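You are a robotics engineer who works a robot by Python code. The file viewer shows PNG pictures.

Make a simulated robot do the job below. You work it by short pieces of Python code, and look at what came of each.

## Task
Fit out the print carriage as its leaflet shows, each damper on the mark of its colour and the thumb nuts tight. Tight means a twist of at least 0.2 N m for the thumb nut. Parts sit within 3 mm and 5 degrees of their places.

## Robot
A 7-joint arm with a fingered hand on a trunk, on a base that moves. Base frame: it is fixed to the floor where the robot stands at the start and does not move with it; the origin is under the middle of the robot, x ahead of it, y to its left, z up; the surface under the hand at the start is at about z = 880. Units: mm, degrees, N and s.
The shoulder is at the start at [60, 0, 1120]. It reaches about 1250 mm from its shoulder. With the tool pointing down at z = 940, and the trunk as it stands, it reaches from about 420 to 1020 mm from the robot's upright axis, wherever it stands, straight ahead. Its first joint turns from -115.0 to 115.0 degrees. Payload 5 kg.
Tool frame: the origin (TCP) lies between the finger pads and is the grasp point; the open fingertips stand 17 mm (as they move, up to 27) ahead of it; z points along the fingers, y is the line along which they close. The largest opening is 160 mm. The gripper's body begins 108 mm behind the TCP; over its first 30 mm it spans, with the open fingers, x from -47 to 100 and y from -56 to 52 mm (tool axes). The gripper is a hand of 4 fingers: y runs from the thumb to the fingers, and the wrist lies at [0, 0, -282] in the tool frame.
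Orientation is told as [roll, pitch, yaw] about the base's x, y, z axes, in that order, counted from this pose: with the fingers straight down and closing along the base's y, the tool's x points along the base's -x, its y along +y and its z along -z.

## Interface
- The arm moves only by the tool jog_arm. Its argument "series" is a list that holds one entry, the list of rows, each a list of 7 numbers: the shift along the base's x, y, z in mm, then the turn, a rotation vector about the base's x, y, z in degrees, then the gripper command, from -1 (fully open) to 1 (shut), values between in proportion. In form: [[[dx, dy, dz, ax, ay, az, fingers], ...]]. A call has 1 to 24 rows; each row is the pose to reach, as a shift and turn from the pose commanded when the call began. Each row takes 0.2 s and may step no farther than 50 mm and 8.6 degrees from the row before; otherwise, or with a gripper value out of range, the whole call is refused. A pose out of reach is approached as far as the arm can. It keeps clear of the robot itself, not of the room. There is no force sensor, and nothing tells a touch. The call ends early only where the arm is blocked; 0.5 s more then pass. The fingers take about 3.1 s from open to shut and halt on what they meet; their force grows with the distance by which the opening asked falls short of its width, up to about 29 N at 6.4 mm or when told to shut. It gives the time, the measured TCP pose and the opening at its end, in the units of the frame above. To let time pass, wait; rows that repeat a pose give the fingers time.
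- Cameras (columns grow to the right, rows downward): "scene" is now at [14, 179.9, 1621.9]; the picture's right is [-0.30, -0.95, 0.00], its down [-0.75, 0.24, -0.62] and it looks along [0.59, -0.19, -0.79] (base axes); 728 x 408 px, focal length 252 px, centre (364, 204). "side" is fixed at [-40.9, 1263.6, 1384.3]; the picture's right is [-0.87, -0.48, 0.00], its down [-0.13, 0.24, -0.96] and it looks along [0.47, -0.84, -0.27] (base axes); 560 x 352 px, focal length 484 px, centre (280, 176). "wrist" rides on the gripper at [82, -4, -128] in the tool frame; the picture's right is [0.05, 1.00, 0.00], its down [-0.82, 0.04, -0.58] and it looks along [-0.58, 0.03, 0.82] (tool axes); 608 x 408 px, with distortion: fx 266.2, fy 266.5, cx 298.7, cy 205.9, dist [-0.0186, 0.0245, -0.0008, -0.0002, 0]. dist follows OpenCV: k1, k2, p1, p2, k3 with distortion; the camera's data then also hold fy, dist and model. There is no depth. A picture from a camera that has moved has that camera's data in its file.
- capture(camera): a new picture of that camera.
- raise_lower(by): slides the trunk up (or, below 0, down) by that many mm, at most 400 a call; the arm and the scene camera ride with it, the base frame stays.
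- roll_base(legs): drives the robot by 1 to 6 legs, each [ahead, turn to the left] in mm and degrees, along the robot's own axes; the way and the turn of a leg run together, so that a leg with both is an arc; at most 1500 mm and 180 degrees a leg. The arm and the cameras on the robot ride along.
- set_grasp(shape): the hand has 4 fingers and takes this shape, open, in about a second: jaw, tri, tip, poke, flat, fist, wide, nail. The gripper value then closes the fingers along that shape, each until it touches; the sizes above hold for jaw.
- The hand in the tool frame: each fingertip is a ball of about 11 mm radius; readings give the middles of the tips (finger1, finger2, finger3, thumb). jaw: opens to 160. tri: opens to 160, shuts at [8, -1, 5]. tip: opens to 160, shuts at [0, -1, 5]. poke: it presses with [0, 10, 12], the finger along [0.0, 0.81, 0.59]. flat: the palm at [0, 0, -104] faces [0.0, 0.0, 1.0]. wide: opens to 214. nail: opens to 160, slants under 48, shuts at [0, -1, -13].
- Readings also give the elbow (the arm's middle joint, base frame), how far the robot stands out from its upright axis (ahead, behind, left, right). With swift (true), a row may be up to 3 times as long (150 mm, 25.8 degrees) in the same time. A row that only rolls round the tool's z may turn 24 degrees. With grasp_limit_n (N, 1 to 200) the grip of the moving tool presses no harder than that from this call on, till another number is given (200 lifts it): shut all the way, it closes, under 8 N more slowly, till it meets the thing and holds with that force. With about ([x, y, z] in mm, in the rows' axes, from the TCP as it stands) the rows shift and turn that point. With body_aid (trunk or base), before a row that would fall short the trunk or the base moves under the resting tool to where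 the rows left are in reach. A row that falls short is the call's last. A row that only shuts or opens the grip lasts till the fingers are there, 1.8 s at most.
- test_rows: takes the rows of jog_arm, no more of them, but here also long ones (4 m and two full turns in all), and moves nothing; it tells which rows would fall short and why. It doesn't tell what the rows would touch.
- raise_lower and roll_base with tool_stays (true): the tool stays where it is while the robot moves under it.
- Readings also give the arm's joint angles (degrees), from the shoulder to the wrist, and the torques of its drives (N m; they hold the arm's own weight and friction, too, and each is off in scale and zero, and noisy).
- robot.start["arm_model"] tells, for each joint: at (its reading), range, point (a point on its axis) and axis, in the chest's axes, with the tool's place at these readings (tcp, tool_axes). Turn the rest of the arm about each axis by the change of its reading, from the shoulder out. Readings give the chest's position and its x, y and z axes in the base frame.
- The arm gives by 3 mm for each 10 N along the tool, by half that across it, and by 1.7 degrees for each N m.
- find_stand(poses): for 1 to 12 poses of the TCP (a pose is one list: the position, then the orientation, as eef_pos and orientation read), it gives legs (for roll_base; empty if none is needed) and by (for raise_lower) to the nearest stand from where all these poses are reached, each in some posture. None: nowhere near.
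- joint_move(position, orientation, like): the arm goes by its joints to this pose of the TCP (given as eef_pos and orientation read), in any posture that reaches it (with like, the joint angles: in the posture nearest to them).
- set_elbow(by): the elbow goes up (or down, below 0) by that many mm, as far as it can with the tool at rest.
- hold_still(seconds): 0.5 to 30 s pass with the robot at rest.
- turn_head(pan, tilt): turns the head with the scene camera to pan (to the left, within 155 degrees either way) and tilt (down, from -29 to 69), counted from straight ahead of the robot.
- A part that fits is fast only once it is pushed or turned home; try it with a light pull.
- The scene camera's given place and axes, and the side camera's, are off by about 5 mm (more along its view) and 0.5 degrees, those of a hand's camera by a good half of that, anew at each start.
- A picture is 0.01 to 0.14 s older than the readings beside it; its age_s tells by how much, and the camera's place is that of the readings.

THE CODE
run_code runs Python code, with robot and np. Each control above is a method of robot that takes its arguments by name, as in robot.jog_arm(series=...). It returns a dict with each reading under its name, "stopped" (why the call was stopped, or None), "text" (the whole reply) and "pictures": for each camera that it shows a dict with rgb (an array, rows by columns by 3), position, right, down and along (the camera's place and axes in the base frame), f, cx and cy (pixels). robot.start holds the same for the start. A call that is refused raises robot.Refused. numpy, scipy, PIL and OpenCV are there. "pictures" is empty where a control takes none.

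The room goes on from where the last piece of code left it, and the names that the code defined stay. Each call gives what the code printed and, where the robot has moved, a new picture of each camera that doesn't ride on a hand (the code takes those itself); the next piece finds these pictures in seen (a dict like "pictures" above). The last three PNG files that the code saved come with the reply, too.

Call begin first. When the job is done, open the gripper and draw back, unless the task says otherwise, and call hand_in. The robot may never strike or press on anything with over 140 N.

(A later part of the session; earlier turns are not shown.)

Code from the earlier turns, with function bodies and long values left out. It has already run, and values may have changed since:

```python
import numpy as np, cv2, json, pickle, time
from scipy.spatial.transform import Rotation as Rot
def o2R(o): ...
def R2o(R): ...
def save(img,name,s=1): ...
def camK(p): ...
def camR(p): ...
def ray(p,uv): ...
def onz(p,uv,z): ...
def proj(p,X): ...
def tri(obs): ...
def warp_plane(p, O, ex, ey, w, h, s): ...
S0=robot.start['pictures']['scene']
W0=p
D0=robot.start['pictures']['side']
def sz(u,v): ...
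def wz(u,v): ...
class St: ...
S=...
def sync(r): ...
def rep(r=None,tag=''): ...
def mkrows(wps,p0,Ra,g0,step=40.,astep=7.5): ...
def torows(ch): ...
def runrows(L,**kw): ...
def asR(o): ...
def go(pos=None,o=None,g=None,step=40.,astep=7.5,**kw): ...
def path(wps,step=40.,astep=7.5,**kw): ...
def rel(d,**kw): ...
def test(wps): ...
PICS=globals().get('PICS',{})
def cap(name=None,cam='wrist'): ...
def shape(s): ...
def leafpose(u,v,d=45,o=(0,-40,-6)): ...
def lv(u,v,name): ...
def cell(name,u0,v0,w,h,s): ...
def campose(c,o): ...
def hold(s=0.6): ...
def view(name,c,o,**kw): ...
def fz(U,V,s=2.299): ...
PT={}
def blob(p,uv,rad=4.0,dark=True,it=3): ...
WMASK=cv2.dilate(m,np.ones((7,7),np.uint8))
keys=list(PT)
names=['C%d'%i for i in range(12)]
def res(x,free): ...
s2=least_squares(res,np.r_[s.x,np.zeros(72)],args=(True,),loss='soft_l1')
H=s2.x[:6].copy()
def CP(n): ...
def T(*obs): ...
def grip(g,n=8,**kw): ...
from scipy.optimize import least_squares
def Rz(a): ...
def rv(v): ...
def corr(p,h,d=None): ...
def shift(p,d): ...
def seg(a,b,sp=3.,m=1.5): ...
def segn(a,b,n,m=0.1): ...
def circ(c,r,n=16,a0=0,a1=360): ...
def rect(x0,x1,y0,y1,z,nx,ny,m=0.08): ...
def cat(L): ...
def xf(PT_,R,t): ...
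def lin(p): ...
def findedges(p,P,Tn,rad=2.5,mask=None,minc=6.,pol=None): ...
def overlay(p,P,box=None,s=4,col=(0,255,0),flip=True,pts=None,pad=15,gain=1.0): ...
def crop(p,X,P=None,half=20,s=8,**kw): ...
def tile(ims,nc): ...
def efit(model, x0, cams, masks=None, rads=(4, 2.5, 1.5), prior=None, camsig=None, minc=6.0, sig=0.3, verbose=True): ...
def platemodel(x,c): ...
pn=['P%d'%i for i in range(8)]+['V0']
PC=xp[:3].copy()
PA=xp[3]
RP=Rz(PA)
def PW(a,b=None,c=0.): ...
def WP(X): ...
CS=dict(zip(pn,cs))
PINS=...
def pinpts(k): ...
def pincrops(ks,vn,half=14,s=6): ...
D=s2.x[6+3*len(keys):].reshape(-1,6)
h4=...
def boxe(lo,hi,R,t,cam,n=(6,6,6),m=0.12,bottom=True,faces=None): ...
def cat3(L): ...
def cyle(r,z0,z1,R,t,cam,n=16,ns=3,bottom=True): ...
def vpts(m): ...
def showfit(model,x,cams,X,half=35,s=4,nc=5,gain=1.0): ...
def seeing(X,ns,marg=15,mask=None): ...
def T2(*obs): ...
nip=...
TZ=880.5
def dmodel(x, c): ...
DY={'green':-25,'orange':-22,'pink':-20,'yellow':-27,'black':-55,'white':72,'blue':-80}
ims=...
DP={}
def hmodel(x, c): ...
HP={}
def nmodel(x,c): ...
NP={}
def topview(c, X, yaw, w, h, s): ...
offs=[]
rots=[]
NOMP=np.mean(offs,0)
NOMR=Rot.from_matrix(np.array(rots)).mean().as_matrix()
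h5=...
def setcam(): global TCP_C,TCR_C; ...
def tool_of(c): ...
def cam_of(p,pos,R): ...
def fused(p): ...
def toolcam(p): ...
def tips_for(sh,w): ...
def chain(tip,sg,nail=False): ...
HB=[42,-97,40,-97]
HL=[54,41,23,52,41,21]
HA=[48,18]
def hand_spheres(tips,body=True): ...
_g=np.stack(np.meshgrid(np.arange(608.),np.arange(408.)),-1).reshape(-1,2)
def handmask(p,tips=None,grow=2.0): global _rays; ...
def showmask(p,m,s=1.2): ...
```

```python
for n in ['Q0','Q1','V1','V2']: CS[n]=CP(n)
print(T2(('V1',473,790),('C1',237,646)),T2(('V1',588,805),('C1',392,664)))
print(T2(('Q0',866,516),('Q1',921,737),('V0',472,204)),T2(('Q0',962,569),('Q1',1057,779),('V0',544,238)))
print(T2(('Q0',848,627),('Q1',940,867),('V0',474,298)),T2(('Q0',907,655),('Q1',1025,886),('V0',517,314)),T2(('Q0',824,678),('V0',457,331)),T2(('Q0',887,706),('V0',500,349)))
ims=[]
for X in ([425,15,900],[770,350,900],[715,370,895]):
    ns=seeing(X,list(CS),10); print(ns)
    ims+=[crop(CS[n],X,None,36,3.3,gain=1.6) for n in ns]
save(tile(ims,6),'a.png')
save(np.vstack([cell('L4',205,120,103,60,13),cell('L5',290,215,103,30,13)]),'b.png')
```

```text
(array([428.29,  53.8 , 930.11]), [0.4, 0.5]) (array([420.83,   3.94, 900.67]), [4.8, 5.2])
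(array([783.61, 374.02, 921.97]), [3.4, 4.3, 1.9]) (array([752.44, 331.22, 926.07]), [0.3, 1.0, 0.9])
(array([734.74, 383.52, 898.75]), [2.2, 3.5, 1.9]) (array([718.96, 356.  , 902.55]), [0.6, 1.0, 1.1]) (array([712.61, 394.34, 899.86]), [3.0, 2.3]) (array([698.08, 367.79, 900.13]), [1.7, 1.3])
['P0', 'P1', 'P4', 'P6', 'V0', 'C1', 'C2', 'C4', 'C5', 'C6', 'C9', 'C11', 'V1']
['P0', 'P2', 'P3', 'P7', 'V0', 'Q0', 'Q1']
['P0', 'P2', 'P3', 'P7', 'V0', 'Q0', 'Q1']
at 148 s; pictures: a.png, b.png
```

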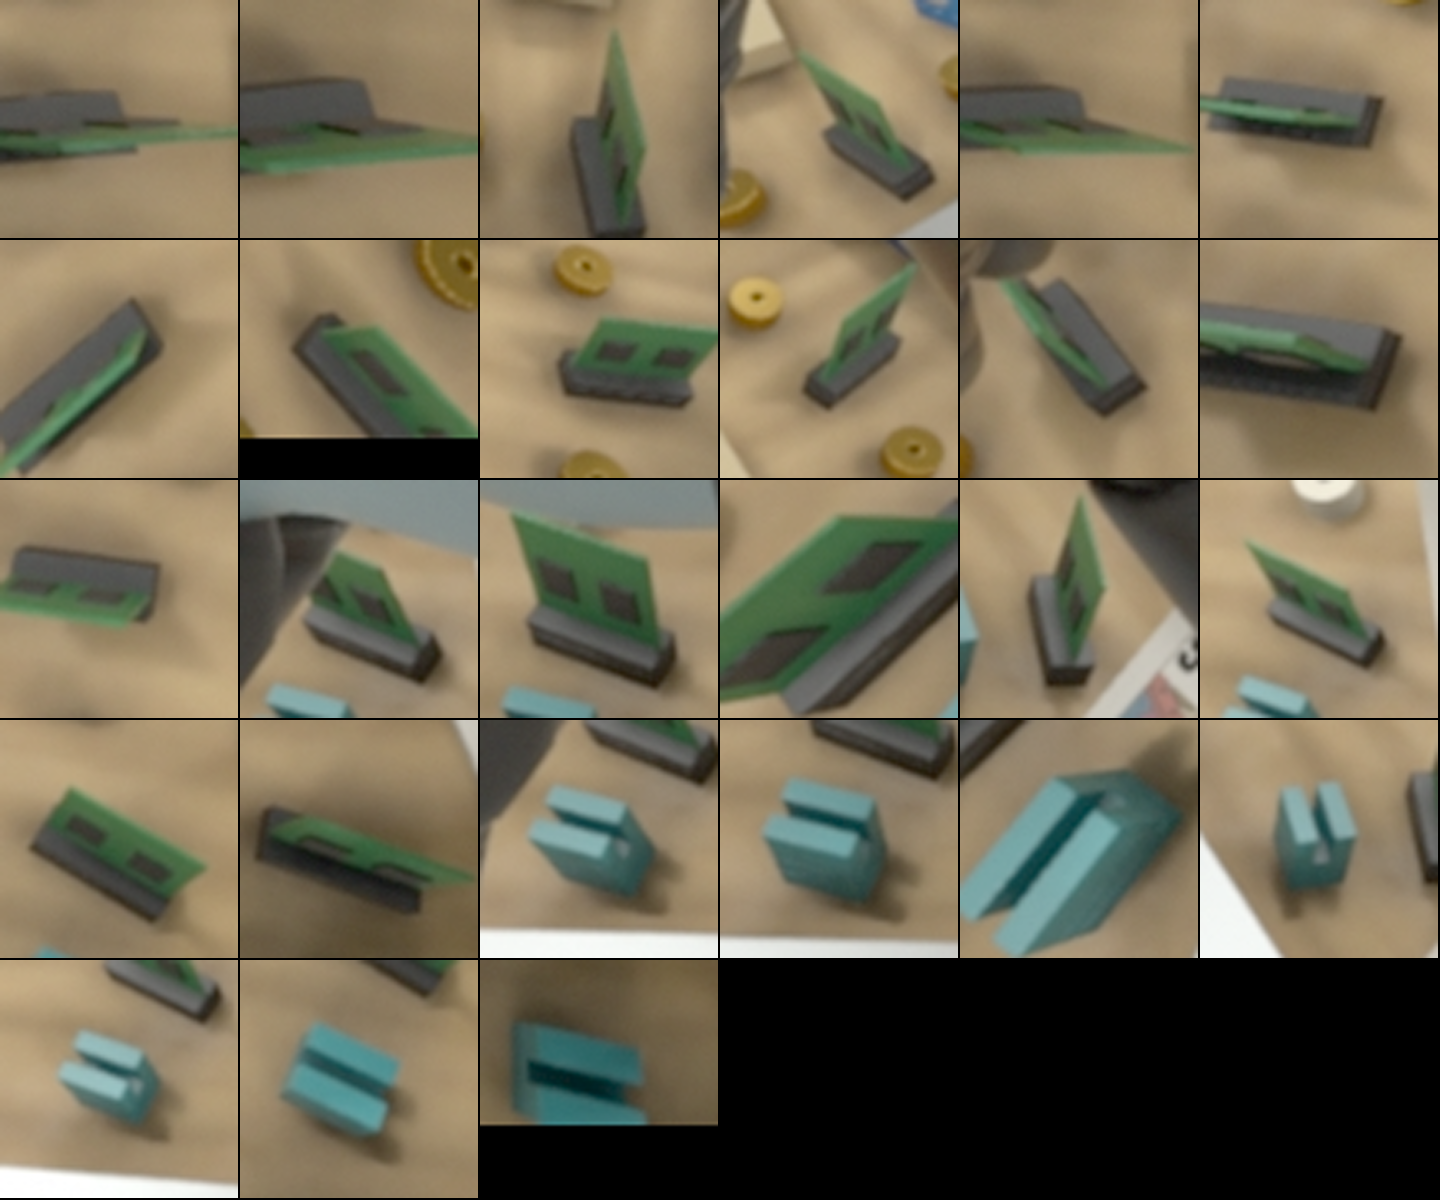

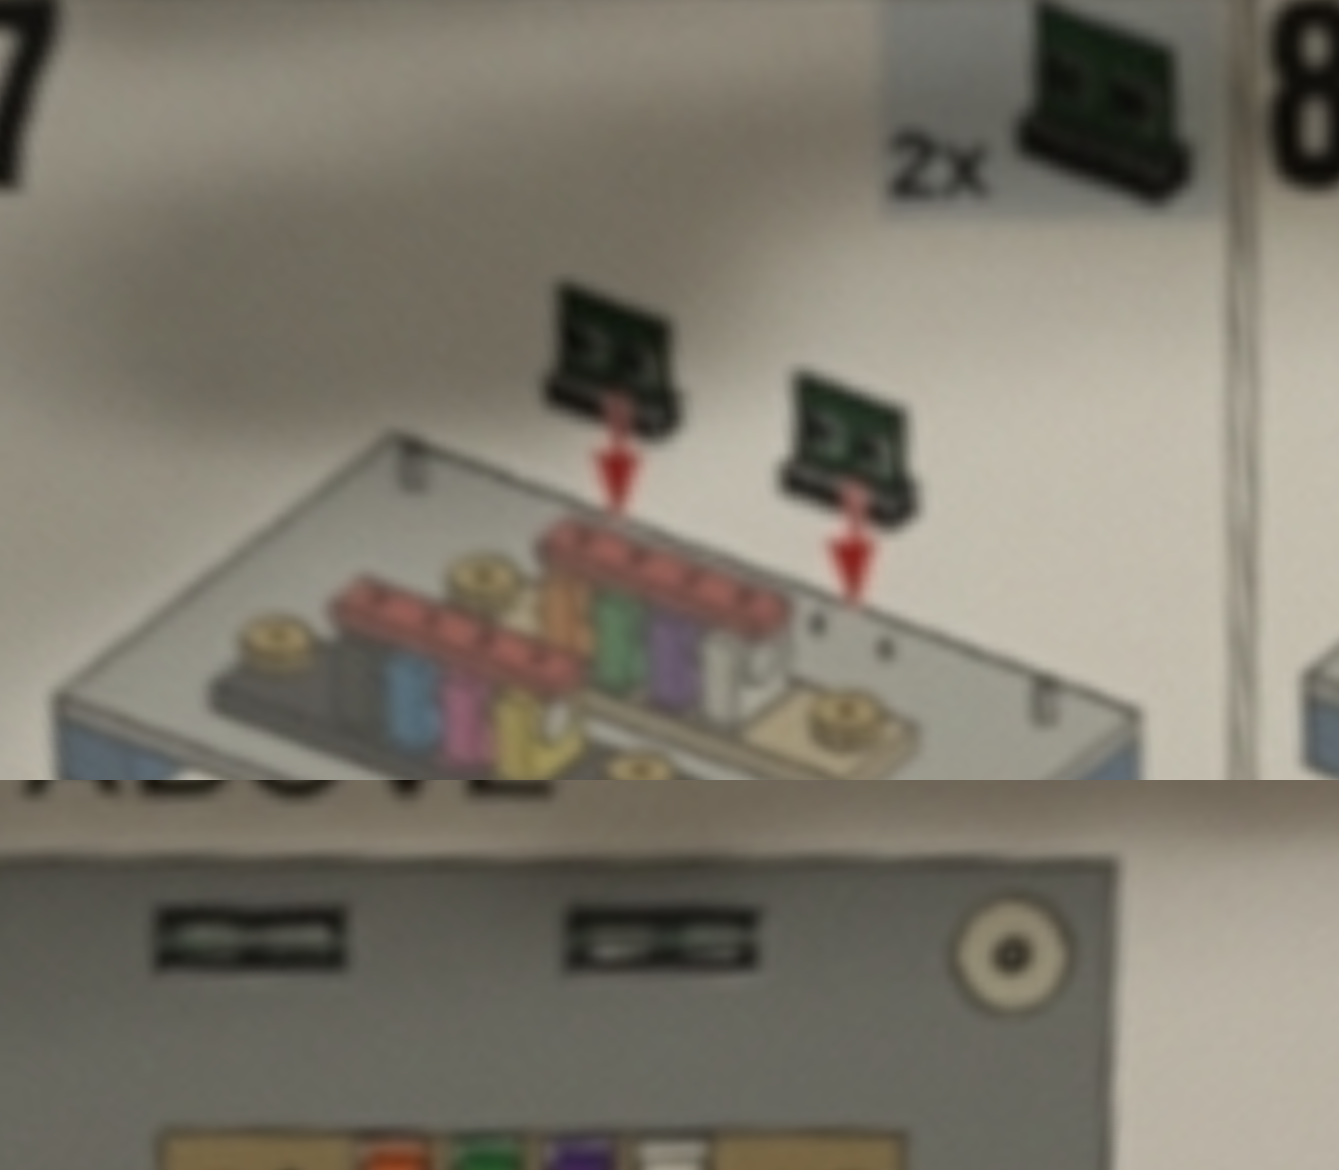

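```python
def board_e(R,t,c,d=(16,50,10,2.,46,46)):
    bw,bl,bh,pt,pl,ph=d
    A=boxe([-bw/2,-bl/2,0],[bw/2,bl/2,bh],R,t,c,(3,8,2))
    # hide base edges behind the card
    cl=R.T@(c['position']-t); Pl=(A[0]-t)@R; s=Pl[:,0]/(Pl[:,0]-cl[0]+1e-9); Q=Pl+s[:,None]*(cl-Pl)
    hid=(s>0)&(s<1)&(abs(Q[:,1])<pl/2+2)&(Q[:,2]>bh-2)&(Q[:,2]<ph+2)
    sg=np.sign(cl[0]); L=[(A[0],A[1],A[2]&~hid)]
    big=abs(cl[0])/np.linalg.norm(cl)>0.12
    for a,b,n in (([-sg*pt/2,-pl/2,ph],[-sg*pt/2,pl/2,ph],8),([sg*pt/2*(1 if cl[1]>-pl/2 else -1),-pl/2,bh+8],[sg*pt/2*(1 if cl[1]>-pl/2 else -1),-pl/2,ph],6),([sg*pt/2*(1 if cl[1]<pl/2 else -1),pl/2,bh+8],[sg*pt/2*(1 if cl[1]<pl/2 else -1),pl/2,ph],6),([sg*pt/2,-pl/2,bh],[sg*pt/2,pl/2,bh],8)):
        P,Tn=xf(segn(a,b,n),R,t); L.append((P,Tn,np.full(n,big)))
    return cat3(L)
def bmodel(x,c): return board_e(Rz(x[2]),np.array([x[0],x[1],879.7]),c,x[3:9])
def sens_e(R,t,c,d=(22,30,24,7)):
    w,l,h,s=d; A=boxe([-w/2,-l/2,0],[w/2,l/2,h],R,t,c,(6,6,4),m=0.1); Pl=(A[0]-t)@R
    v=A[2]&~((abs(Pl[:,0])<s/2+1.5)&(Pl[:,2]>h-1))
    return cat3([(A[0],A[1],v)]+[xf(segn([q*s/2,-l/2,h],[q*s/2,l/2,h],6),R,t) for q in (-1,1)])
def smodel(x,c): return sens_e(Rz(x[2]),np.array([x[0],x[1],879.7]),c,x[3:7])
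n1=['P4','P6','C1','C2','C4','C5','C6','C9','C11','V1','P0','V0']; n2=['P0','P2','P3','P7','V0','Q0','Q1']
xb1,_,sd,_=efit(bmodel,[426,27,-5,16,50,10,2,46,47],[CS[n] for n in n1],[WMASK]*12,rads=(6,4,2.5,1.5),prior=[9,9,20,3,3,3,.2,3,5]); print(xb1,sd)
xb2,cb,sd,_=efit(bmodel,np.r_[767,352,-36,xb1[3:]],[CS[n] for n in n2],[WMASK]*7,rads=(6,4,2.5,1.5),prior=[9,9,20,1,1,1,.2,1,1],camsig=(.5,.05)); print(xb2,sd)
xs,cq,sd,_=efit(smodel,[716,375,-29,23,30,23,7],[CS[n] for n in n2],[WMASK]*7,rads=(5,3,2,1.5),prior=[9,9,20,3,3,3,3],camsig=(.5,.05)); print(xs,sd)
xu,cu,sd,_=efit(dmodel,[918,298,-10,35.6,15.8,37.2,879.6],[CS['Q0'],CS['Q1']],rads=(5,3,2),prior=[9,9,20,.1,.1,.1,.1],camsig=(.5,.05)); print(xu,sd); DP['purple']=xu
save(tile([crop(CS[n],[426,27,900],vpts(bmodel(xb1,CS[n])),44,2.7,gain=1.4) for n in n1]+[crop(c,[767,352,900],vpts(bmodel(xb2,c)),44,2.7,gain=1.4) for c in cb]+[crop(c,[716,375,895],vpts(smodel(xs,c)),30,4,gain=1.4) for c in cq]+[crop(c,[918,298,900],vpts(dmodel(xu,c)),30,4,gain=1.4) for c in cu],6),'a.png')
```

```text
fit n [17, 27, 27, 26, 19, 51, 36, 17, 33, 30, 12, 16] med [0.62, 1.46, 0.15, 0.26, 0.28, 0.21, 0.21, 0.13, 0.29, 0.63, 0.69, 0.78]
[426.81  30.9   -4.04  17.73  51.63  11.53   1.98  48.46  48.08] [0.04 0.07 0.15 0.09 0.15 0.16 0.18 0.3  0.35]
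fit n [39, 53, 42, 41, 42, 50, 42] med [0.08, 0.12, 0.16, 0.15, 0.16, 0.09, 0.24]
[765.71 351.37 -36.4   17.72  51.27  11.63   1.72  49.28  47.28] [0.28 0.24 0.14 0.15 0.15 0.15 0.13 0.18 0.24]
fit n [54, 51, 53, 52, 54, 38, 32] med [0.12, 0.11, 0.07, 0.12, 0.08, 0.12, 0.11]
[715.59 374.31 -28.13  23.51  29.41  25.52   5.72] [0.27 0.24 0.17 0.08 0.1  0.17 0.08]
fit n [54, 54] med [0.2, 0.19]
[919.55 297.33  -8.23  35.51  15.74  37.15 879.58] [0.51 0.5  0.39 0.09 0.09 0.09 0.1 ]
at 148 s; pictures: a.png
```

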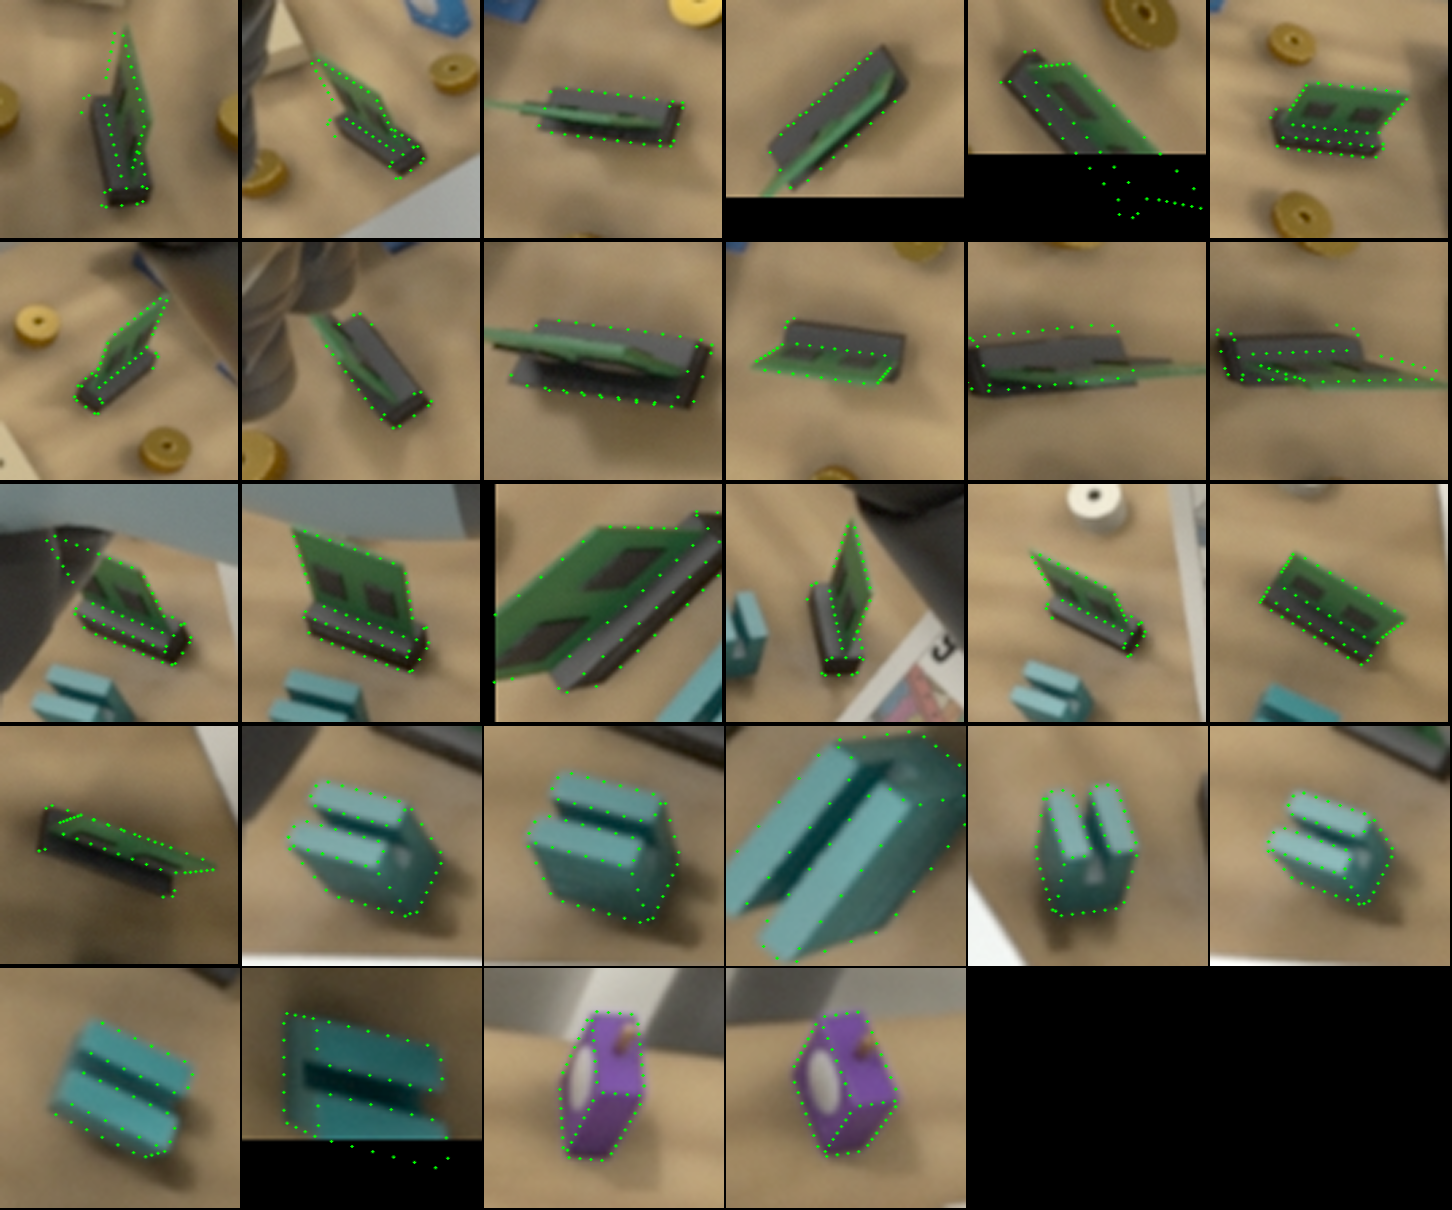

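```python
h6=r'''
def box(x,y,z0,yaw,w,l,h,R=None): return dict(t=np.array([x,y,z0],float),R=Rz(yaw) if R is None else R,lo=np.array([-w/2,-l/2,0.]),hi=np.array([w/2,l/2,h]),yaw=yaw)
def sdist(b,P):
    q=(P-b['t'])@b['R']
    if b.get('cyl'):
        d=np.c_[np.hypot(q[:,0],q[:,1])-b['hi'][0],np.maximum(b['lo'][2]-q[:,2],q[:,2]-b['hi'][2])]
    else: d=np.maximum(b['lo']-q,q-b['hi'])
    return np.linalg.norm(np.maximum(d,0),axis=1)+np.minimum(d.max(1),0)
def cyl(x,y,z0,d,h): b=box(x,y,z0,0,d,d,h); b['cyl']=True; return b
def clear(pos,R,tips,skip=(),top=4,lim=40):
    Sx=hand_spheres(tips); P=Sx[:,:3]@R.T+pos; o=[]
    for k,bs in WORLD.items():
        if k in skip: continue
        d=np.min([sdist(b,P)-Sx[:,3] for b in bs],0); i=d.argmin()
        if d[i]<lim: o.append((round(float(d[i]),1),k,int(Sx[i,4])))
    return sorted(o)[:top]
def w_damper(x,y,z,yaw): return [box(x,y,z,yaw,36,16,37),cyl(x,y,z+37,5,11)]
def w_head(x,y,z,yaw): return [box(x,y,z,yaw,50,200,12),box(x,y,z+12,yaw,24,80,7)]
def w_board(x,y,z,yaw): return [box(x,y,z,yaw,18,52,12),box(x,y,z,yaw,5,49,48)]
def snap(name=None,wait=0.6):
    if wait: hold(wait)
    p=cap(name); c=fused(p); c['mask']=handmask(p); c['cmd']=(S.pos.copy(),S.R.copy()); c['w']=S.last['gripper_width']; c['tq']=np.array(S.last['joint torques']); c['q']=np.array(S.last['joint angles'])
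    if name: PICS[name]=c
    return c
def occl(c,P,skip=(),extra=(),grow=1.0):
    # True where a world box hides the point from the camera
    hid=np.zeros(len(P),bool)
    for b in [b for k,bs in WORLD.items() if k not in skip for b in bs]+list(extra):
        o=b['R'].T@(c['position']-b['t']); q=(P-b['t'])@b['R']; d=q-o; d[abs(d)<1e-9]=1e-9
        lo=b['lo']-[grow,grow,0]; hi=b['hi']+grow
        t0=(lo-o)/d; t1=(hi-o)/d; tn=np.minimum(t0,t1).max(1); tf=np.maximum(t0,t1).min(1)
        hid|=(tn<tf)&(tn<0.995)&(tf>0)
    return hid
'''
open('h6.py','w').write(h6); exec(h6)
TZ=879.7
WORLD={'table':[box(600,250,TZ-40,-12.5,700,1400,40)],'plate':[box(PC[0],PC[1],TZ,PA,230,350,PC[2]-TZ)]}
for k,(a,b,r,h) in PINS.items(): WORLD['pin_'+k]=[cyl(*PW(a,b,0),2*r,h)]
for k,x in DP.items(): WORLD[k]=w_damper(x[0],x[1],TZ,x[2])
for k in ('tan','blk'): WORLD[k]=w_head(HP[k][0],HP[k][1],886.5,HP[k][2])
for k in ('r1','r2'): WORLD[k]=[box(HP[k][0],HP[k][1],TZ,HP[k][2],22,104,8)]
for k in ('n1','n2','n3','n4'): WORLD[k]=[cyl(NP[k][0],NP[k][1],TZ,26.6,12.3)]
WORLD['w1']=[cyl(766.1,-213.4,TZ,30,12.5)]; WORLD['w2']=[cyl(843.8,347.9,TZ,30,12.5)]
WORLD['bd1']=w_board(xb1[0],xb1[1],TZ,xb1[2]); WORLD['bd2']=w_board(xb2[0],xb2[1],TZ,xb2[2]); WORLD['sens']=[box(xs[0],xs[1],TZ,xs[2],24,30,26)]
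# leaflet
print('leaflet top corners',tri([(S0,sz(534,104)),(D0,[170,131])]),tri([(corr(W0,H),wz(387,562)),(D0,[265,112]),(S0,sz(1025,55))]))
bl=np.array([681.1,296.1,882]);br=np.array([636.1,-120.9,882]); ey=(bl-br)/np.linalg.norm(bl-br); fx=np.array([ey[1],-ey[0],0]); up=fx*np.sin(np.radians(32.5))+np.array([0,0,np.cos(np.radians(32.5))])
WORLD['leaflet']=[dict(t=(bl+br)/2,R=np.c_[np.cross(ey,up),ey,up],lo=np.array([-3,-212,0.]),hi=np.array([6,212,310.])),box(*((bl+br)/2+fx*95)[:2],TZ,np.degrees(np.arctan2(fx[1],fx[0])),190,420,3)]
print(bl+up*308,br+up*308)
def plate_e():
    return xf(cat(rect(-115,115,-175,175,0,30,44,0.02)+rect(17-15.5,17+15.5,-20-50.6,-20+50.6,0,6,18)+rect(-65-15.5,-65+15.5,20-50.6,20+50.6,0,6,18)),RP,PC)
PE=plate_e()
def locate(c,extra=(),rads=(3,2,1.5),verbose=False):
    vis=~occl(c,PE[0],skip=('plate','table'),extra=extra)
    _,cc,_,E=efit(lambda x,c_:(PE[0],PE[1],vis),[0.],[c],[c['mask']],rads=rads,prior=[1],camsig=(1.0,0.08),verbose=verbose)
    return cc[0]
shape('jaw'); grip(0.2,3)
P0_=PW(17,-20,70); go(P0_+[0,0,60],[0,0,-102.58]); go(P0_)
def probe(tag):
    c=snap(); c2=locate(c); pos,R=tool_of(c2)
    print(tag,'vis-cmd',pos-S.pos,'rot',np.degrees(Rot.from_matrix(R@S.R.T).as_rotvec()),'read-cmd',tool_of(c)[0]-S.pos); return c2
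c2=probe('0')
for d in ([1,0,0],[1,0,0],[1,0,0],[-1,0,0],[-1,0,0],[0,1,0],[0,1,0],[0,-1,0],[0,-1,0],[0,0,-10],[0,0,-10],[0,0,10],[0,0,0]):
    rel(d); c2=probe(str(d))
save(overlay(c2,PE[0],[0,0,608,408],2.3),'a.png')
```

```text
leaflet top corners (array([ 844.31,  276.75, 1140.31]), [1.0, 1.2]) (array([ 790.5 , -140.19, 1140.74]), [5.2, 1.6, 1.8])
[ 845.63  278.34 1141.76] [ 800.63 -138.66 1141.76]
0 vis-cmd [0.02 1.24 0.17] rot [-0.33  0.18  0.24] read-cmd [-0.02  0.88 -0.5 ]
[1, 0, 0] vis-cmd [0.02 1.08 0.13] rot [-0.31  0.17  0.25] read-cmd [ 0.4  -0.41  0.69]
[1, 0, 0] vis-cmd [ 0.05  0.93 -0.07] rot [-0.32  0.16  0.27] read-cmd [ 0.12 -0.65 -0.14]
[1, 0, 0] vis-cmd [0.6  0.81 0.3 ] rot [-0.33  0.15  0.26] read-cmd [0.53 0.44 0.42]
[-1, 0, 0] vis-cmd [0.52 0.57 0.87] rot [-0.33  0.18  0.25] read-cmd [ 0.75 -0.6   1.93]
[-1, 0, 0] vis-cmd [0.65 1.   0.71] rot [-0.31  0.17  0.28] read-cmd [ 0.48 -0.    1.01]
[0, 1, 0] vis-cmd [1.01 1.1  0.53] rot [-0.3   0.16  0.26] read-cmd [1.63 0.68 1.53]
[0, 1, 0] vis-cmd [1.04 0.1  0.55] rot [-0.3   0.17  0.26] read-cmd [ 1.63 -0.32  1.58]
[0, -1, 0] vis-cmd [1.01 1.11 0.55] rot [-0.3   0.16  0.26] read-cmd [1.63 0.68 1.53]
[0, -1, 0] vis-cmd [0.67 0.95 0.24] rot [-0.3   0.21  0.25] read-cmd [ 0.88 -0.21  0.47]
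[0, 0, -10] vis-cmd [0.6  0.53 0.69] rot [-0.33  0.16  0.28] read-cmd [ 1.27 -0.3   0.33]
[0, 0, -10] vis-cmd [0.47 0.96 0.28] rot [-0.33  0.14  0.25] read-cmd [ 1.24 -0.02  0.54]
[0, 0, 10] vis-cmd [0.64 2.13 0.38] rot [-0.34  0.15  0.27] read-cmd [0.73 0.91 0.58]
[0, 0, 0] vis-cmd [0.63 2.11 0.33] rot [-0.34  0.14  0.27] read-cmd [0.73 0.86 0.53]
at 171 s; pictures: scene, side, a.png
```

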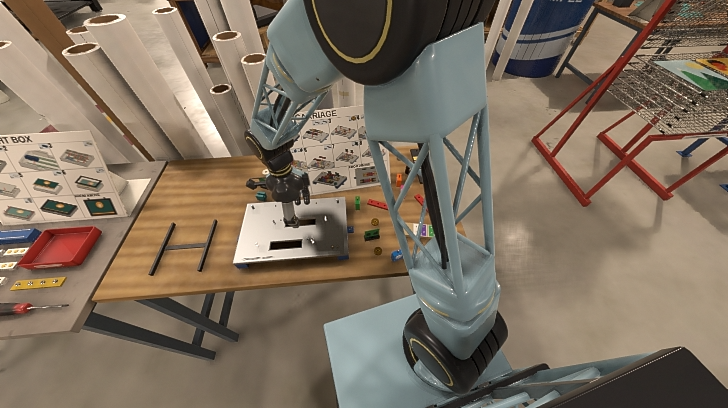

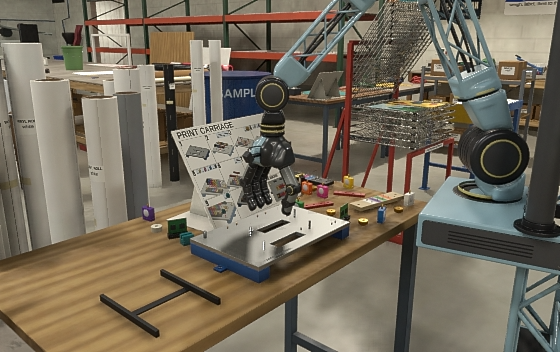

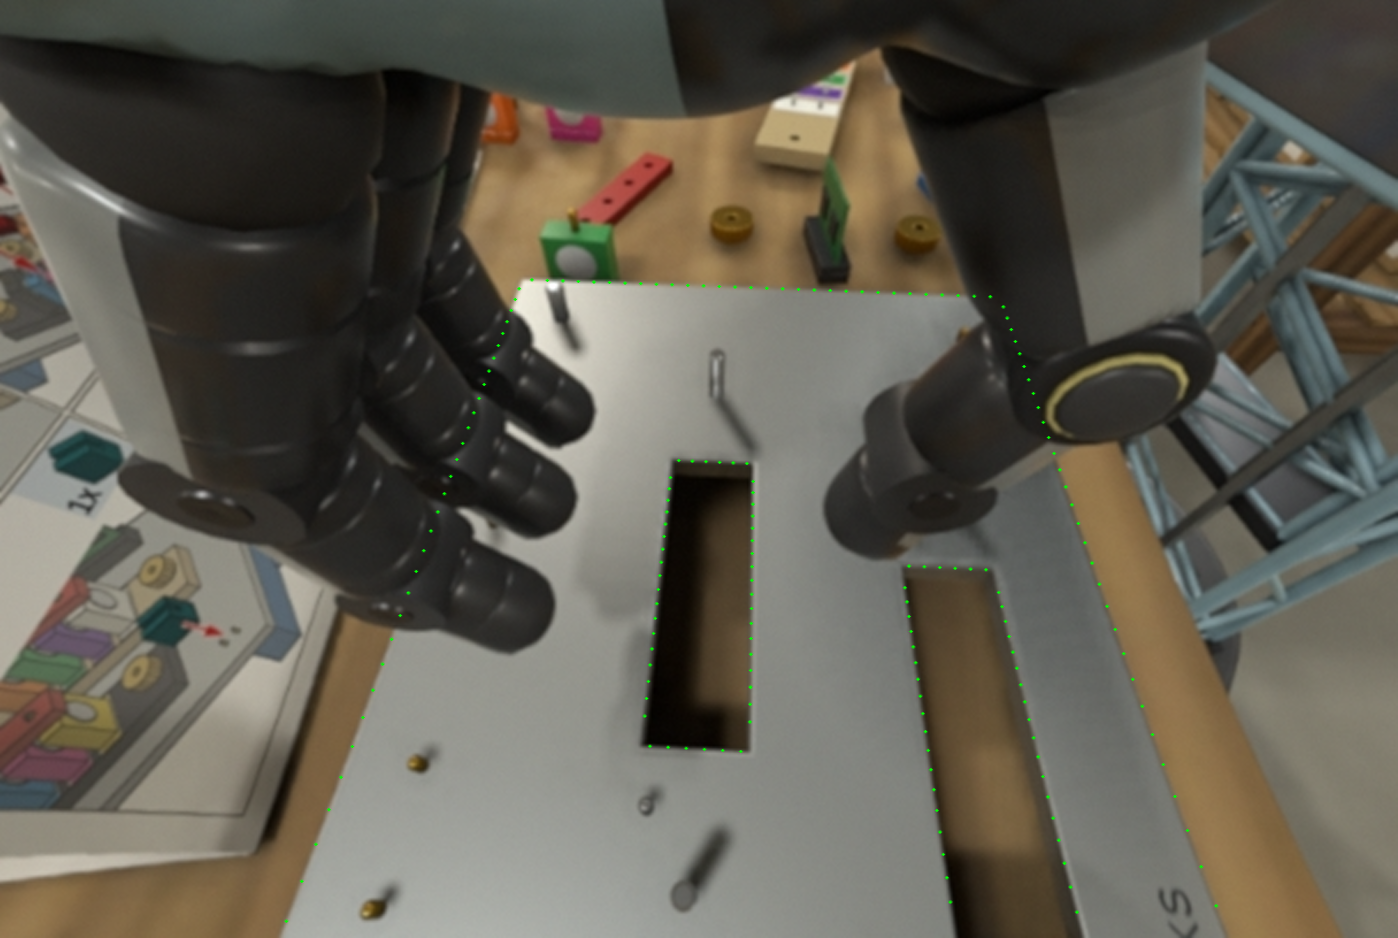

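```python
c=snap('P8'); CS['P8']=locate(c)
go(PW(-20,-60,90),[0,0,77.42-90]); c=snap('P9'); CS['P9']=locate(c)
go(PW(-20,-20,80),[0,0,77.42]); c=snap('P10'); CS['P10']=locate(c)
go(PW(-20,-100,130),[0,0,-12]); 
def rawof(n):
    p=PICS[n]
    if 'mask' in p: return p          # already fused with the current H
    q=fused(p); q['mask']=WMASK; return q
vn=names+['P%d'%i for i in range(11)]
RAW={n:rawof(n) for n in vn}
# correspondences
EO={};HO=[]
for n in vn:
    c=dict(CS[n]); c['mask']=RAW[n]['mask']
    vis=~occl(c,PE[0],skip=('plate','table'))
    if n[0]=='C': c=locate(c) if False else c
    e,nn,ok,b=findedges(c,PE[0],PE[1],3.5 if n[0]=='C' else 2,c['mask'],10); ok&=vis
    EO[n]=(e,nn,ok)
    for k,X in PT.items():
        uv=proj(c,X)
        if not(8<uv[0]<599 and 8<uv[1]<400) or c['mask'][int(uv[1]),int(uv[0])] or occl(c,X[None]+[0,0,1.5],skip=('table','tan','blk'))[0]: continue
        v=c['position']-X; d=np.linalg.norm(v)
        if v[2]/d<0.6: continue
        b_,cn=blob(c,uv,rad=max(3.5,266*4.2/d))
        if b_ is not None and cn>0.45 and np.linalg.norm(b_-uv)<3.5: HO.append((n,keys.index(k),b_))
print(len(HO),{n:int(EO[n][2].sum()) for n in vn})
PEl=WP(PE[0]); ctr=np.zeros_like(PEl); ctr[148:196]=[17,-20,0]; ctr[196:]=[-65,20,0]; isw=np.arange(len(PEl))>=148
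nrm=np.cross(PE[1]@RP,[0,0,1.])
def jres(x,intr):
    h=x[:6]; pp=x[6:12]; bo,bw=x[12:14]; it=x[14:18]; P=x[18:18+3*len(keys)].reshape(-1,3); D=x[18+3*len(keys):].reshape(-1,6)
    Pw=(PEl+nrm*np.where(isw,bw,bo)[:,None])@(rv(pp[3:])@RP).T+PC+pp[:3]; r=[]; cs={}
    for i,n in enumerate(vn):
        c=corr(RAW[n],h,D[i]); c['f']=c['f']*(1+it[0]/100); c['fy']=c['fy']*(1+it[1]/100); c['cx']=c['cx']+it[2]; c['cy']=c['cy']+it[3]; cs[n]=c
        e,nn,ok=EO[n]; q=((proj(c,Pw[ok])-e[ok])*nn[ok]).sum(1)/0.25 if ok.any() else np.zeros(0); r.append(0.5*np.sign(q)*np.sqrt(np.log1p(q*q)))
    q=np.concatenate([(proj(cs[n],P[k])-b)/0.15 for n,k,b in HO]); r.append(np.sign(q)*2*np.sqrt(np.log1p(q*q/4)))
    r+=[h[:3]/3,h[3:]/0.5,pp[3:5]/0.2,D[:,:3].ravel()/0.5,D[:,3:].ravel()/0.06,it/intr,[bo/.3,bw/.5]]
    return np.concatenate(r)
D0_=[np.r_[CS[n]['position']-RAW[n]['position'],np.degrees(Rot.from_matrix(camR(CS[n])@camR(RAW[n]).T).as_rotvec())] for n in vn]
x0=np.r_[np.zeros(18),np.concatenate([PT[k] for k in keys]),np.ravel(D0_)]
JS=[]
for intr in (np.array([1e-3]*4),np.array([.5,.5,2,2])):
    s=least_squares(jres,x0,args=(intr,),x_scale='jac',max_nfev=25); JS.append(s.x); sd=np.sqrt(np.diag(np.linalg.inv(s.jac.T@s.jac)))
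    D=s.x[18+3*len(keys):].reshape(-1,6)
    print('cost',s.cost,'h',s.x[:6],sd[:6],'plate',s.x[6:14],'intr',s.x[14:18],sd[14:18],'D rms',D.std(0))
print(np.c_[D])
```

```text
171 {'C0': 5, 'C1': 9, 'C2': 30, 'C3': 0, 'C4': 0, 'C5': 37, 'C6': 0, 'C7': 0, 'C8': 12, 'C9': 21, 'C10': 0, 'C11': 20, 'P0': 220, 'P1': 146, 'P2': 135, 'P3': 193, 'P4': 134, 'P5': 226, 'P6': 189, 'P7': 195, 'P8': 142, 'P9': 126, 'P10': 129}
cost 205.238708814241 h [-0.88 -0.03 -1.47 -0.1   0.18 -0.31] [0.14 0.43 0.78 0.02 0.02 0.03] plate [-0.19  0.22  1.64 -0.08 -0.02  0.34 -0.19 -0.03] intr [ 0. -0. -0. -0.] [0. 0. 0. 0.] D rms [0.24 0.38 0.39 0.03 0.03 0.04]
cost 196.65414654346966 h [-1.18 -0.59 -0.99 -0.02  0.16 -0.31] [0.18 0.57 0.95 0.05 0.02 0.03] plate [-0.22  0.19  1.47 -0.08 -0.02  0.35 -0.19 -0.03] intr [-0.09 -0.04 -0.39 -0.87] [0.16 0.16 0.13 0.41] D rms [0.23 0.37 0.38 0.03 0.03 0.04]
[[ 0.02 -0.03  0.38  0.05  0.01 -0.1 ]
 [-0.17  0.15  0.04 -0.02 -0.   -0.03]
 [ 0.52 -0.25 -0.29 -0.02  0.   -0.01]
 [ 0.08 -0.34 -0.37  0.01 -0.04  0.01]
 [-0.2  -0.65  0.24 -0.01  0.02  0.03]
 [-0.26  0.41 -0.16  0.    0.03 -0.01]
 [-0.16  0.05 -0.11 -0.01  0.01 -0.04]
 [-0.43 -0.03  0.72  0.01 -0.08  0.1 ]
 [-0.09  0.22  0.71  0.01  0.05 -0.01]
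 [ 0.38 -0.21 -0.72  0.    0.    0.03]
 [ 0.18  0.15 -0.22 -0.03  0.03  0.04]
 [ 0.03  0.62  0.55  0.05  0.01 -0.05]
 [-0.19 -0.37 -0.61  0.03  0.03 -0.02]
 [-0.18 -0.42 -0.33 -0.04 -0.03  0.01]
 [ 0.01  0.53  0.16  0.03 -0.02 -0.01]
 [-0.02  0.66 -0.15  0.01  0.05  0.03]
 [ 0.29 -0.27  0.29 -0.04  0.01 -0.02]
 [-0.19 -0.07 -0.2   0.04 -0.04  0.05]
 [ 0.45  0.13 -0.37  0.01  0.01  0.  ]
 [-0.   -0.43  0.34  0.01 -0.02  0.02]
 [ 0.1   0.66 -0.05 -0.03  0.    0.03]
 [-0.16 -0.38  0.2  -0.03 -0.01 -0.03]
 [ 0.   -0.12 -0.03  0.02 -0.02 -0.01]]
at 181 s; pictures: scene, side
```

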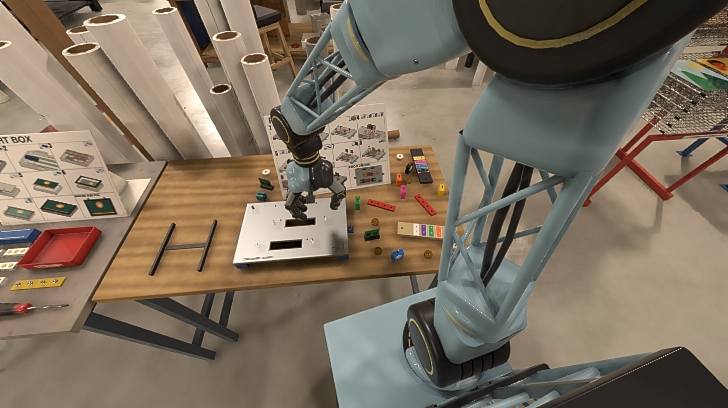

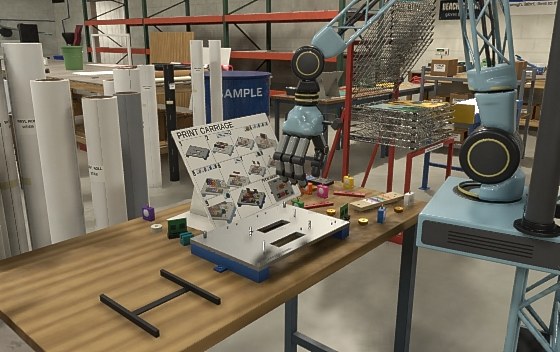

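```python
x=JS[0]; h=x[:6]; D=x[18+3*len(keys):].reshape(-1,6)
for i,n in enumerate(vn): CS[n]=corr(RAW[n],h,D[i])
Hold=H.copy(); H=np.r_[Hold[:3]+rv(Hold[3:])@h[:3],np.degrees(Rot.from_matrix(rv(Hold[3:])@rv(h[3:])).as_rotvec())]; setcam(); print(H,TCP_C)
PC=PC+x[6:9]; PA=PA+x[11]; RP=Rz(PA); PE=plate_e(); print(PC,PA)
for i,k in enumerate(keys): PT[k]=x[18+3*i:21+3*i].copy()
print({k:round(v[2],2) for k,v in PT.items()})
def sph(c0,r,cam,a0,a1,n=10):
    v=c0-cam['position']; d=np.linalg.norm(v); u=v/d; e1=np.array([0,-1.,0]); e1-=u*(u@e1); e1/=np.linalg.norm(e1); e2=np.cross(u,e1)
    a=np.radians(np.linspace(a0,a1,n)); rr=r*np.sqrt(1-(r/d)**2); cc=c0-u*r*r/d
    return cc+rr*(np.cos(a)[:,None]*e1+np.sin(a)[:,None]*e2),-np.sin(a)[:,None]*e1+np.cos(a)[:,None]*e2
ims=[]
for n in ['P8','P9','P10','Hjaw']:
    tc=toolcam(PICS[n]); tp=np.array(PICS[n]['tips'])
    def tm(x,c): return cat([sph(np.array([xx,x[2+i],6.1+x[0]]),x[1],c,-55,60,14) for i,xx in enumerate((30,0,-30))])
    xx,_,sd,_=efit(tm,[0,11,tp[0,1],tp[1,1],tp[2,1]],[tc],rads=(3,2),prior=[5,.3,2,2,2]); print(xx,sd); ims.append(overlay(tc,tm(xx,tc)[0],s=4))
save(tile(ims,4),'a.png')
```

```text
[-2.95  0.14 -4.51 -0.23 -0.02 -0.2 ] [  83.89   -7.15 -130.75]
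[520.75 271.87 919.25] -12.235209491056702
{'r1a': np.float64(888.58), 'r1b': np.float64(888.6), 'r1c': np.float64(888.57), 'r1d': np.float64(888.46), 'r2a': np.float64(888.33), 'r2c': np.float64(888.22), 'r2d': np.float64(888.37), 'tA': np.float64(899.05), 'tB': np.float64(899.75), 'tP': np.float64(899.57), 'kA': np.float64(899.49), 'kB': np.float64(899.01), 'kP': np.float64(898.89), 'n1': np.float64(893.27), 'n2': np.float64(893.48), 'n3': np.float64(893.47), 'n4': np.float64(893.52), 'w1': np.float64(893.53)}
fit n [42] med [0.13]
[ 0.2  10.55 42.81 43.15 43.14] [0.13 0.17 0.2  0.21 0.2 ]
fit n [42] med [0.22]
[ 0.48 10.69 43.11 43.31 43.3 ] [0.19 0.19 0.24 0.24 0.23]
fit n [42] med [0.22]
[ 0.42 10.65 43.   43.37 43.16] [0.18 0.17 0.22 0.24 0.22]
fit n [42] med [0.15]
[ 0.3  10.47 29.34 29.69 29.27] [0.15 0.17 0.2  0.21 0.21]
at 181 s; pictures: a.png
```

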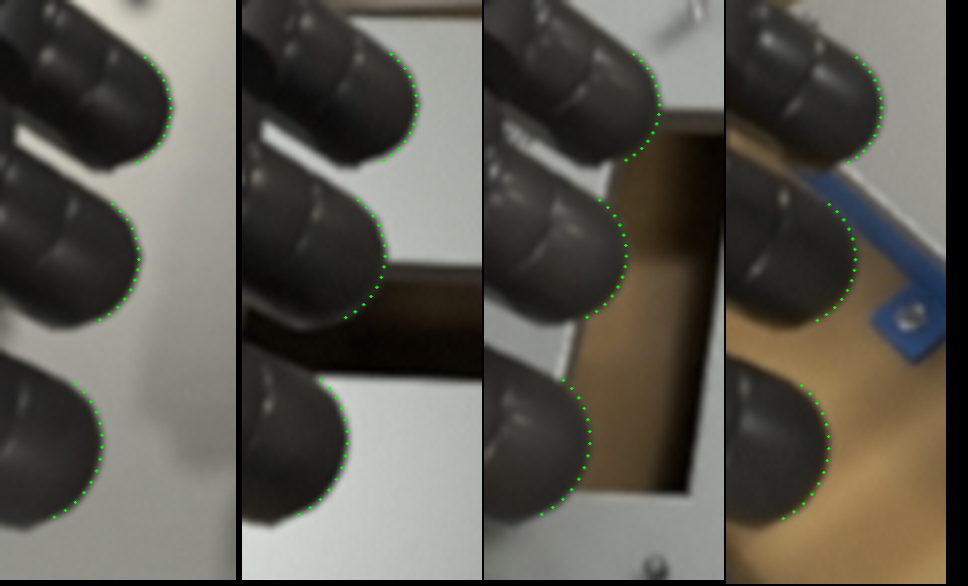

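```python
for n in ['Q0','Q1','V0','V1','V2']:
    c=fused(PICS[n]); c['mask']=WMASK; CS[n]=locate(c) if n in('V0','V1','Q0') else c
TZ=880.7; alln=names+['P%d'%i for i in range(8)]+['V1','V2']
for k,x in DP.items():
    ns=seeing([x[0],x[1],900],alln+['Q0','Q1']); x0=np.r_[x[:3],35.7,15.8,37.2,TZ]
    x,_,sd,_=efit(dmodel,x0,[CS[n] for n in ns],[WMASK]*len(ns),rads=(3,2,1.5),verbose=False,prior=[9,9,9,.5,.5,.5,.5]); DP[k]=x; print(k,len(ns),x); WORLD[k]=w_damper(x[0],x[1],TZ,x[2])
for k,(A,B) in {'tan':('tB','tA'),'blk':('kA','kB'),'r1':('r1a','r1d'),'r2':('r2a','r2d')}.items():
    A,B=PT[A],PT[B]; c=(A+B)/2; a=np.degrees(np.arctan2(*(A-B)[[1,0]]))-90; print(k,c,a,np.linalg.norm(A-B))
    WORLD[k]=w_head(c[0],c[1],887.3,a) if k in('tan','blk') else [box(c[0],c[1],TZ,a,22,104,8)]
for k in ('n1','n2','n3','n4'): WORLD[k]=[cyl(PT[k][0],PT[k][1],TZ,26.6,12.5)]
WORLD['w1']=[cyl(*PT['w1'][:2],TZ,30,12.5)]; X=T2(('Q0',877,432),('Q1',904,612),('V0',527,158)); print(X); WORLD['w2']=[cyl(*X[0][:2],TZ,30,12.5)]
def bmodel(x,c): return board_e(Rz(x[2]),np.array([x[0],x[1],TZ]),c,x[3:9])
def smodel(x,c): return sens_e(Rz(x[2]),np.array([x[0],x[1],TZ]),c,x[3:7])
xb1,_,sd,_=efit(bmodel,xb1,[CS[n] for n in n1],[WMASK]*12,rads=(4,2.5,1.5),prior=[9,9,20,3,3,3,.2,3,5]); print(xb1)
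xb2,cb,sd,_=efit(bmodel,xb2,[CS[n] for n in n2],[WMASK]*7,rads=(4,2.5,1.5),prior=[9,9,20,1,1,1,.2,1,1]); print(xb2)
xs,cq,sd,_=efit(smodel,xs,[CS[n] for n in n2],[WMASK]*7,rads=(3,2,1.5),prior=[9,9,20,3,3,3,3]); print(xs)
WORLD['bd1']=w_board(xb1[0],xb1[1],TZ,xb1[2]); WORLD['bd2']=w_board(xb2[0],xb2[1],TZ,xb2[2]); WORLD['sens']=[box(xs[0],xs[1],TZ,xs[2],24,30,26)]
WORLD['table']=[box(600,250,TZ-40,-12.5,700,1400,40)]; WORLD['plate']=[box(PC[0],PC[1],TZ,PA,230,350,PC[2]-TZ)]
for k,(a,b,r,h) in PINS.items(): WORLD['pin_'+k]=[cyl(*PW(a,b,0),2*r,h)]
for k,off,dy in [('tan',0,90),('tan',0,-90),('blk',0,90),('blk',-22,90),('blk',-28,90),('blk',-22,-90)]:
    b=WORLD[k][0]; pos=b['t']+b['R']@[0,off,0]; pos[2]=899.3-3+6; R=o2R([0,0,b['yaw']+dy])
    print(k,off,b['yaw']+dy,pos,clear(pos,R,tips_for('jaw',64),skip=(k,)))
b=WORLD['tan'][0]
print(test([([450,-100,1020],[0,0,-60]),([385,-152,1000],[0,0,-114]),([385,-152,902],[0,0,-114])]))
print(robot.find_stand(poses=[[385,-152,902,0,0,-114],[298,-204,910,0,0,-19],[309,-119,895,0,0,-90],[332,-22,910,0,0,-175],[766,-213,895,0,0,0],[641,398,940,0,0,0]])['text'])
```

```text
green 13 [568.98  37.62 -17.36  35.36  15.43  37.61 879.98]
orange 12 [ 629.77 -149.85  -20.37   35.64   15.89   37.45  880.13]
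pink 14 [ 568.59 -142.24  -17.96   35.72   16.05   37.43  880.11]
yellow 14 [ 531.93 -282.91  -27.11   35.7    15.85   37.02  880.47]
black 13 [ 680.78 -216.17  -52.07   35.35   15.29   36.89  880.59]
white 5 [ 298.24 -205.44   71.71   36.05   15.95   36.78  880.52]
blue 7 [331.03 -23.35 -85.3   35.53  15.65  37.02 880.5 ]
purple 2 [920.3  297.04  -7.07  35.2   15.6   37.   880.38]
tan [ 384.79 -153.61  899.4 ] -204.17375239621808 169.72495743899614
blk [ 687.26 -273.38  899.25] 77.53082736805314 170.3578984674296
r1 [543.6  -46.56 888.52] -37.55710095331849 74.90679396979411
r2 [ 497.44 -202.6   888.35] -77.62188284073446 74.96568678885349
(array([843.04, 348.5 , 894.52]), [0.1, 0.3, 0.2])
fit n [40, 35, 27, 26, 21, 47, 36, 17, 33, 29, 21, 41] med [0.17, 0.16, 0.12, 0.34, 0.13, 0.18, 0.23, 0.17, 0.29, 0.54, 0.14, 0.16]
[425.31  30.49  -4.19  17.61  51.53  11.65   1.93  48.29  48.08]
fit n [39, 54, 42, 41, 42, 50, 43] med [0.13, 0.12, 0.2, 0.18, 0.26, 0.22, 0.51]
[765.58 352.43 -35.95  17.93  51.1   11.6    1.67  49.1   47.5 ]
fit n [54, 50, 53, 51, 54, 38, 32] med [0.26, 0.19, 0.18, 0.16, 0.11, 0.13, 0.18]
[715.72 375.24 -27.8   23.74  29.65  24.54   5.78]
tan 0 -114.17375239621808 [ 384.79 -153.61  902.3 ] [(4.6, 'table', 0), (13.7, 'n4', 3), (16.7, 'r2', 2)]
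tan 0 -294.1737523962181 [ 384.79 -153.61  902.3 ] [(4.6, 'table', 0), (8.7, 'n4', 1), (22.0, 'white', 0), (25.9, 'r2', 3)]
blk 0 167.53082736805314 [ 687.26 -273.38  902.3 ] [(-13.2, 'black', 3), (4.6, 'table', 0)]
blk -22 167.53082736805314 [ 708.74 -278.14  902.3 ] [(4.6, 'table', 0), (7.8, 'black', 3), (26.1, 'w1', 3)]
blk -28 167.53082736805314 [ 714.6  -279.43  902.3 ] [(4.6, 'table', 0), (13.8, 'black', 3), (21.6, 'w1', 3)]
blk -22 -12.469172631946861 [ 708.74 -278.14  902.3 ] [(-17.0, 'black', 0), (4.6, 'table', 0), (5.5, 'w1', 2)]
every row is in reach
fingertips at the last pose, as now bent (base frame): [[436.0, -142.0, 897.0], [424.0, -169.0, 897.0], [412.0, -197.0, 897.0], [345.0, -134.0, 899.0]]
legs: [[0.0, -45.0], [-106.1, 0.0], [0.0, 45.0]]
by: 0.0
at 181 s; pictures: scene, side
```

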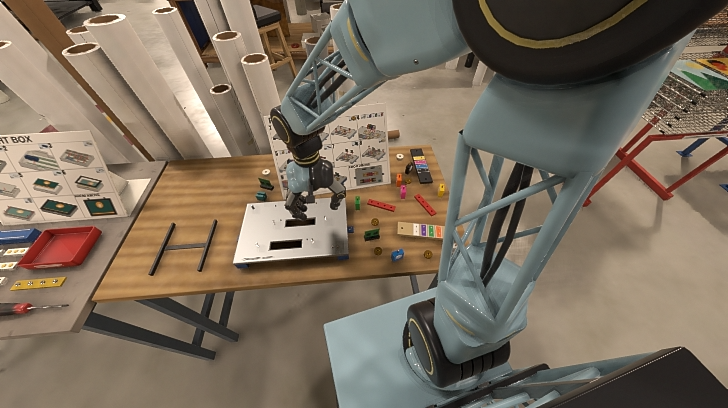

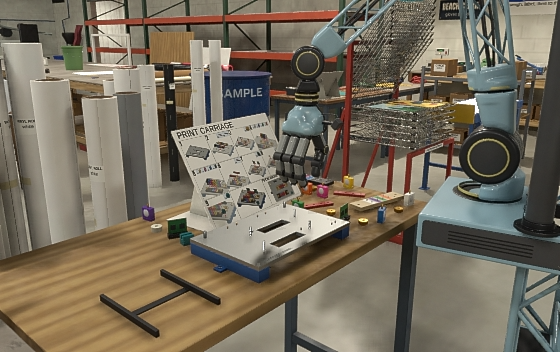

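```python
r=robot.turn_head(pan=150,tilt=55); a=cap(None,'scene')['rgb']
r=robot.turn_head(pan=-150,tilt=55); b=cap(None,'scene')['rgb']
r=robot.turn_head(pan=5,tilt=48); S.last=r
save(np.vstack([a,b]),'a.png',1.3)
```

```text
at 192 s; pictures: scene, side, a.png
```

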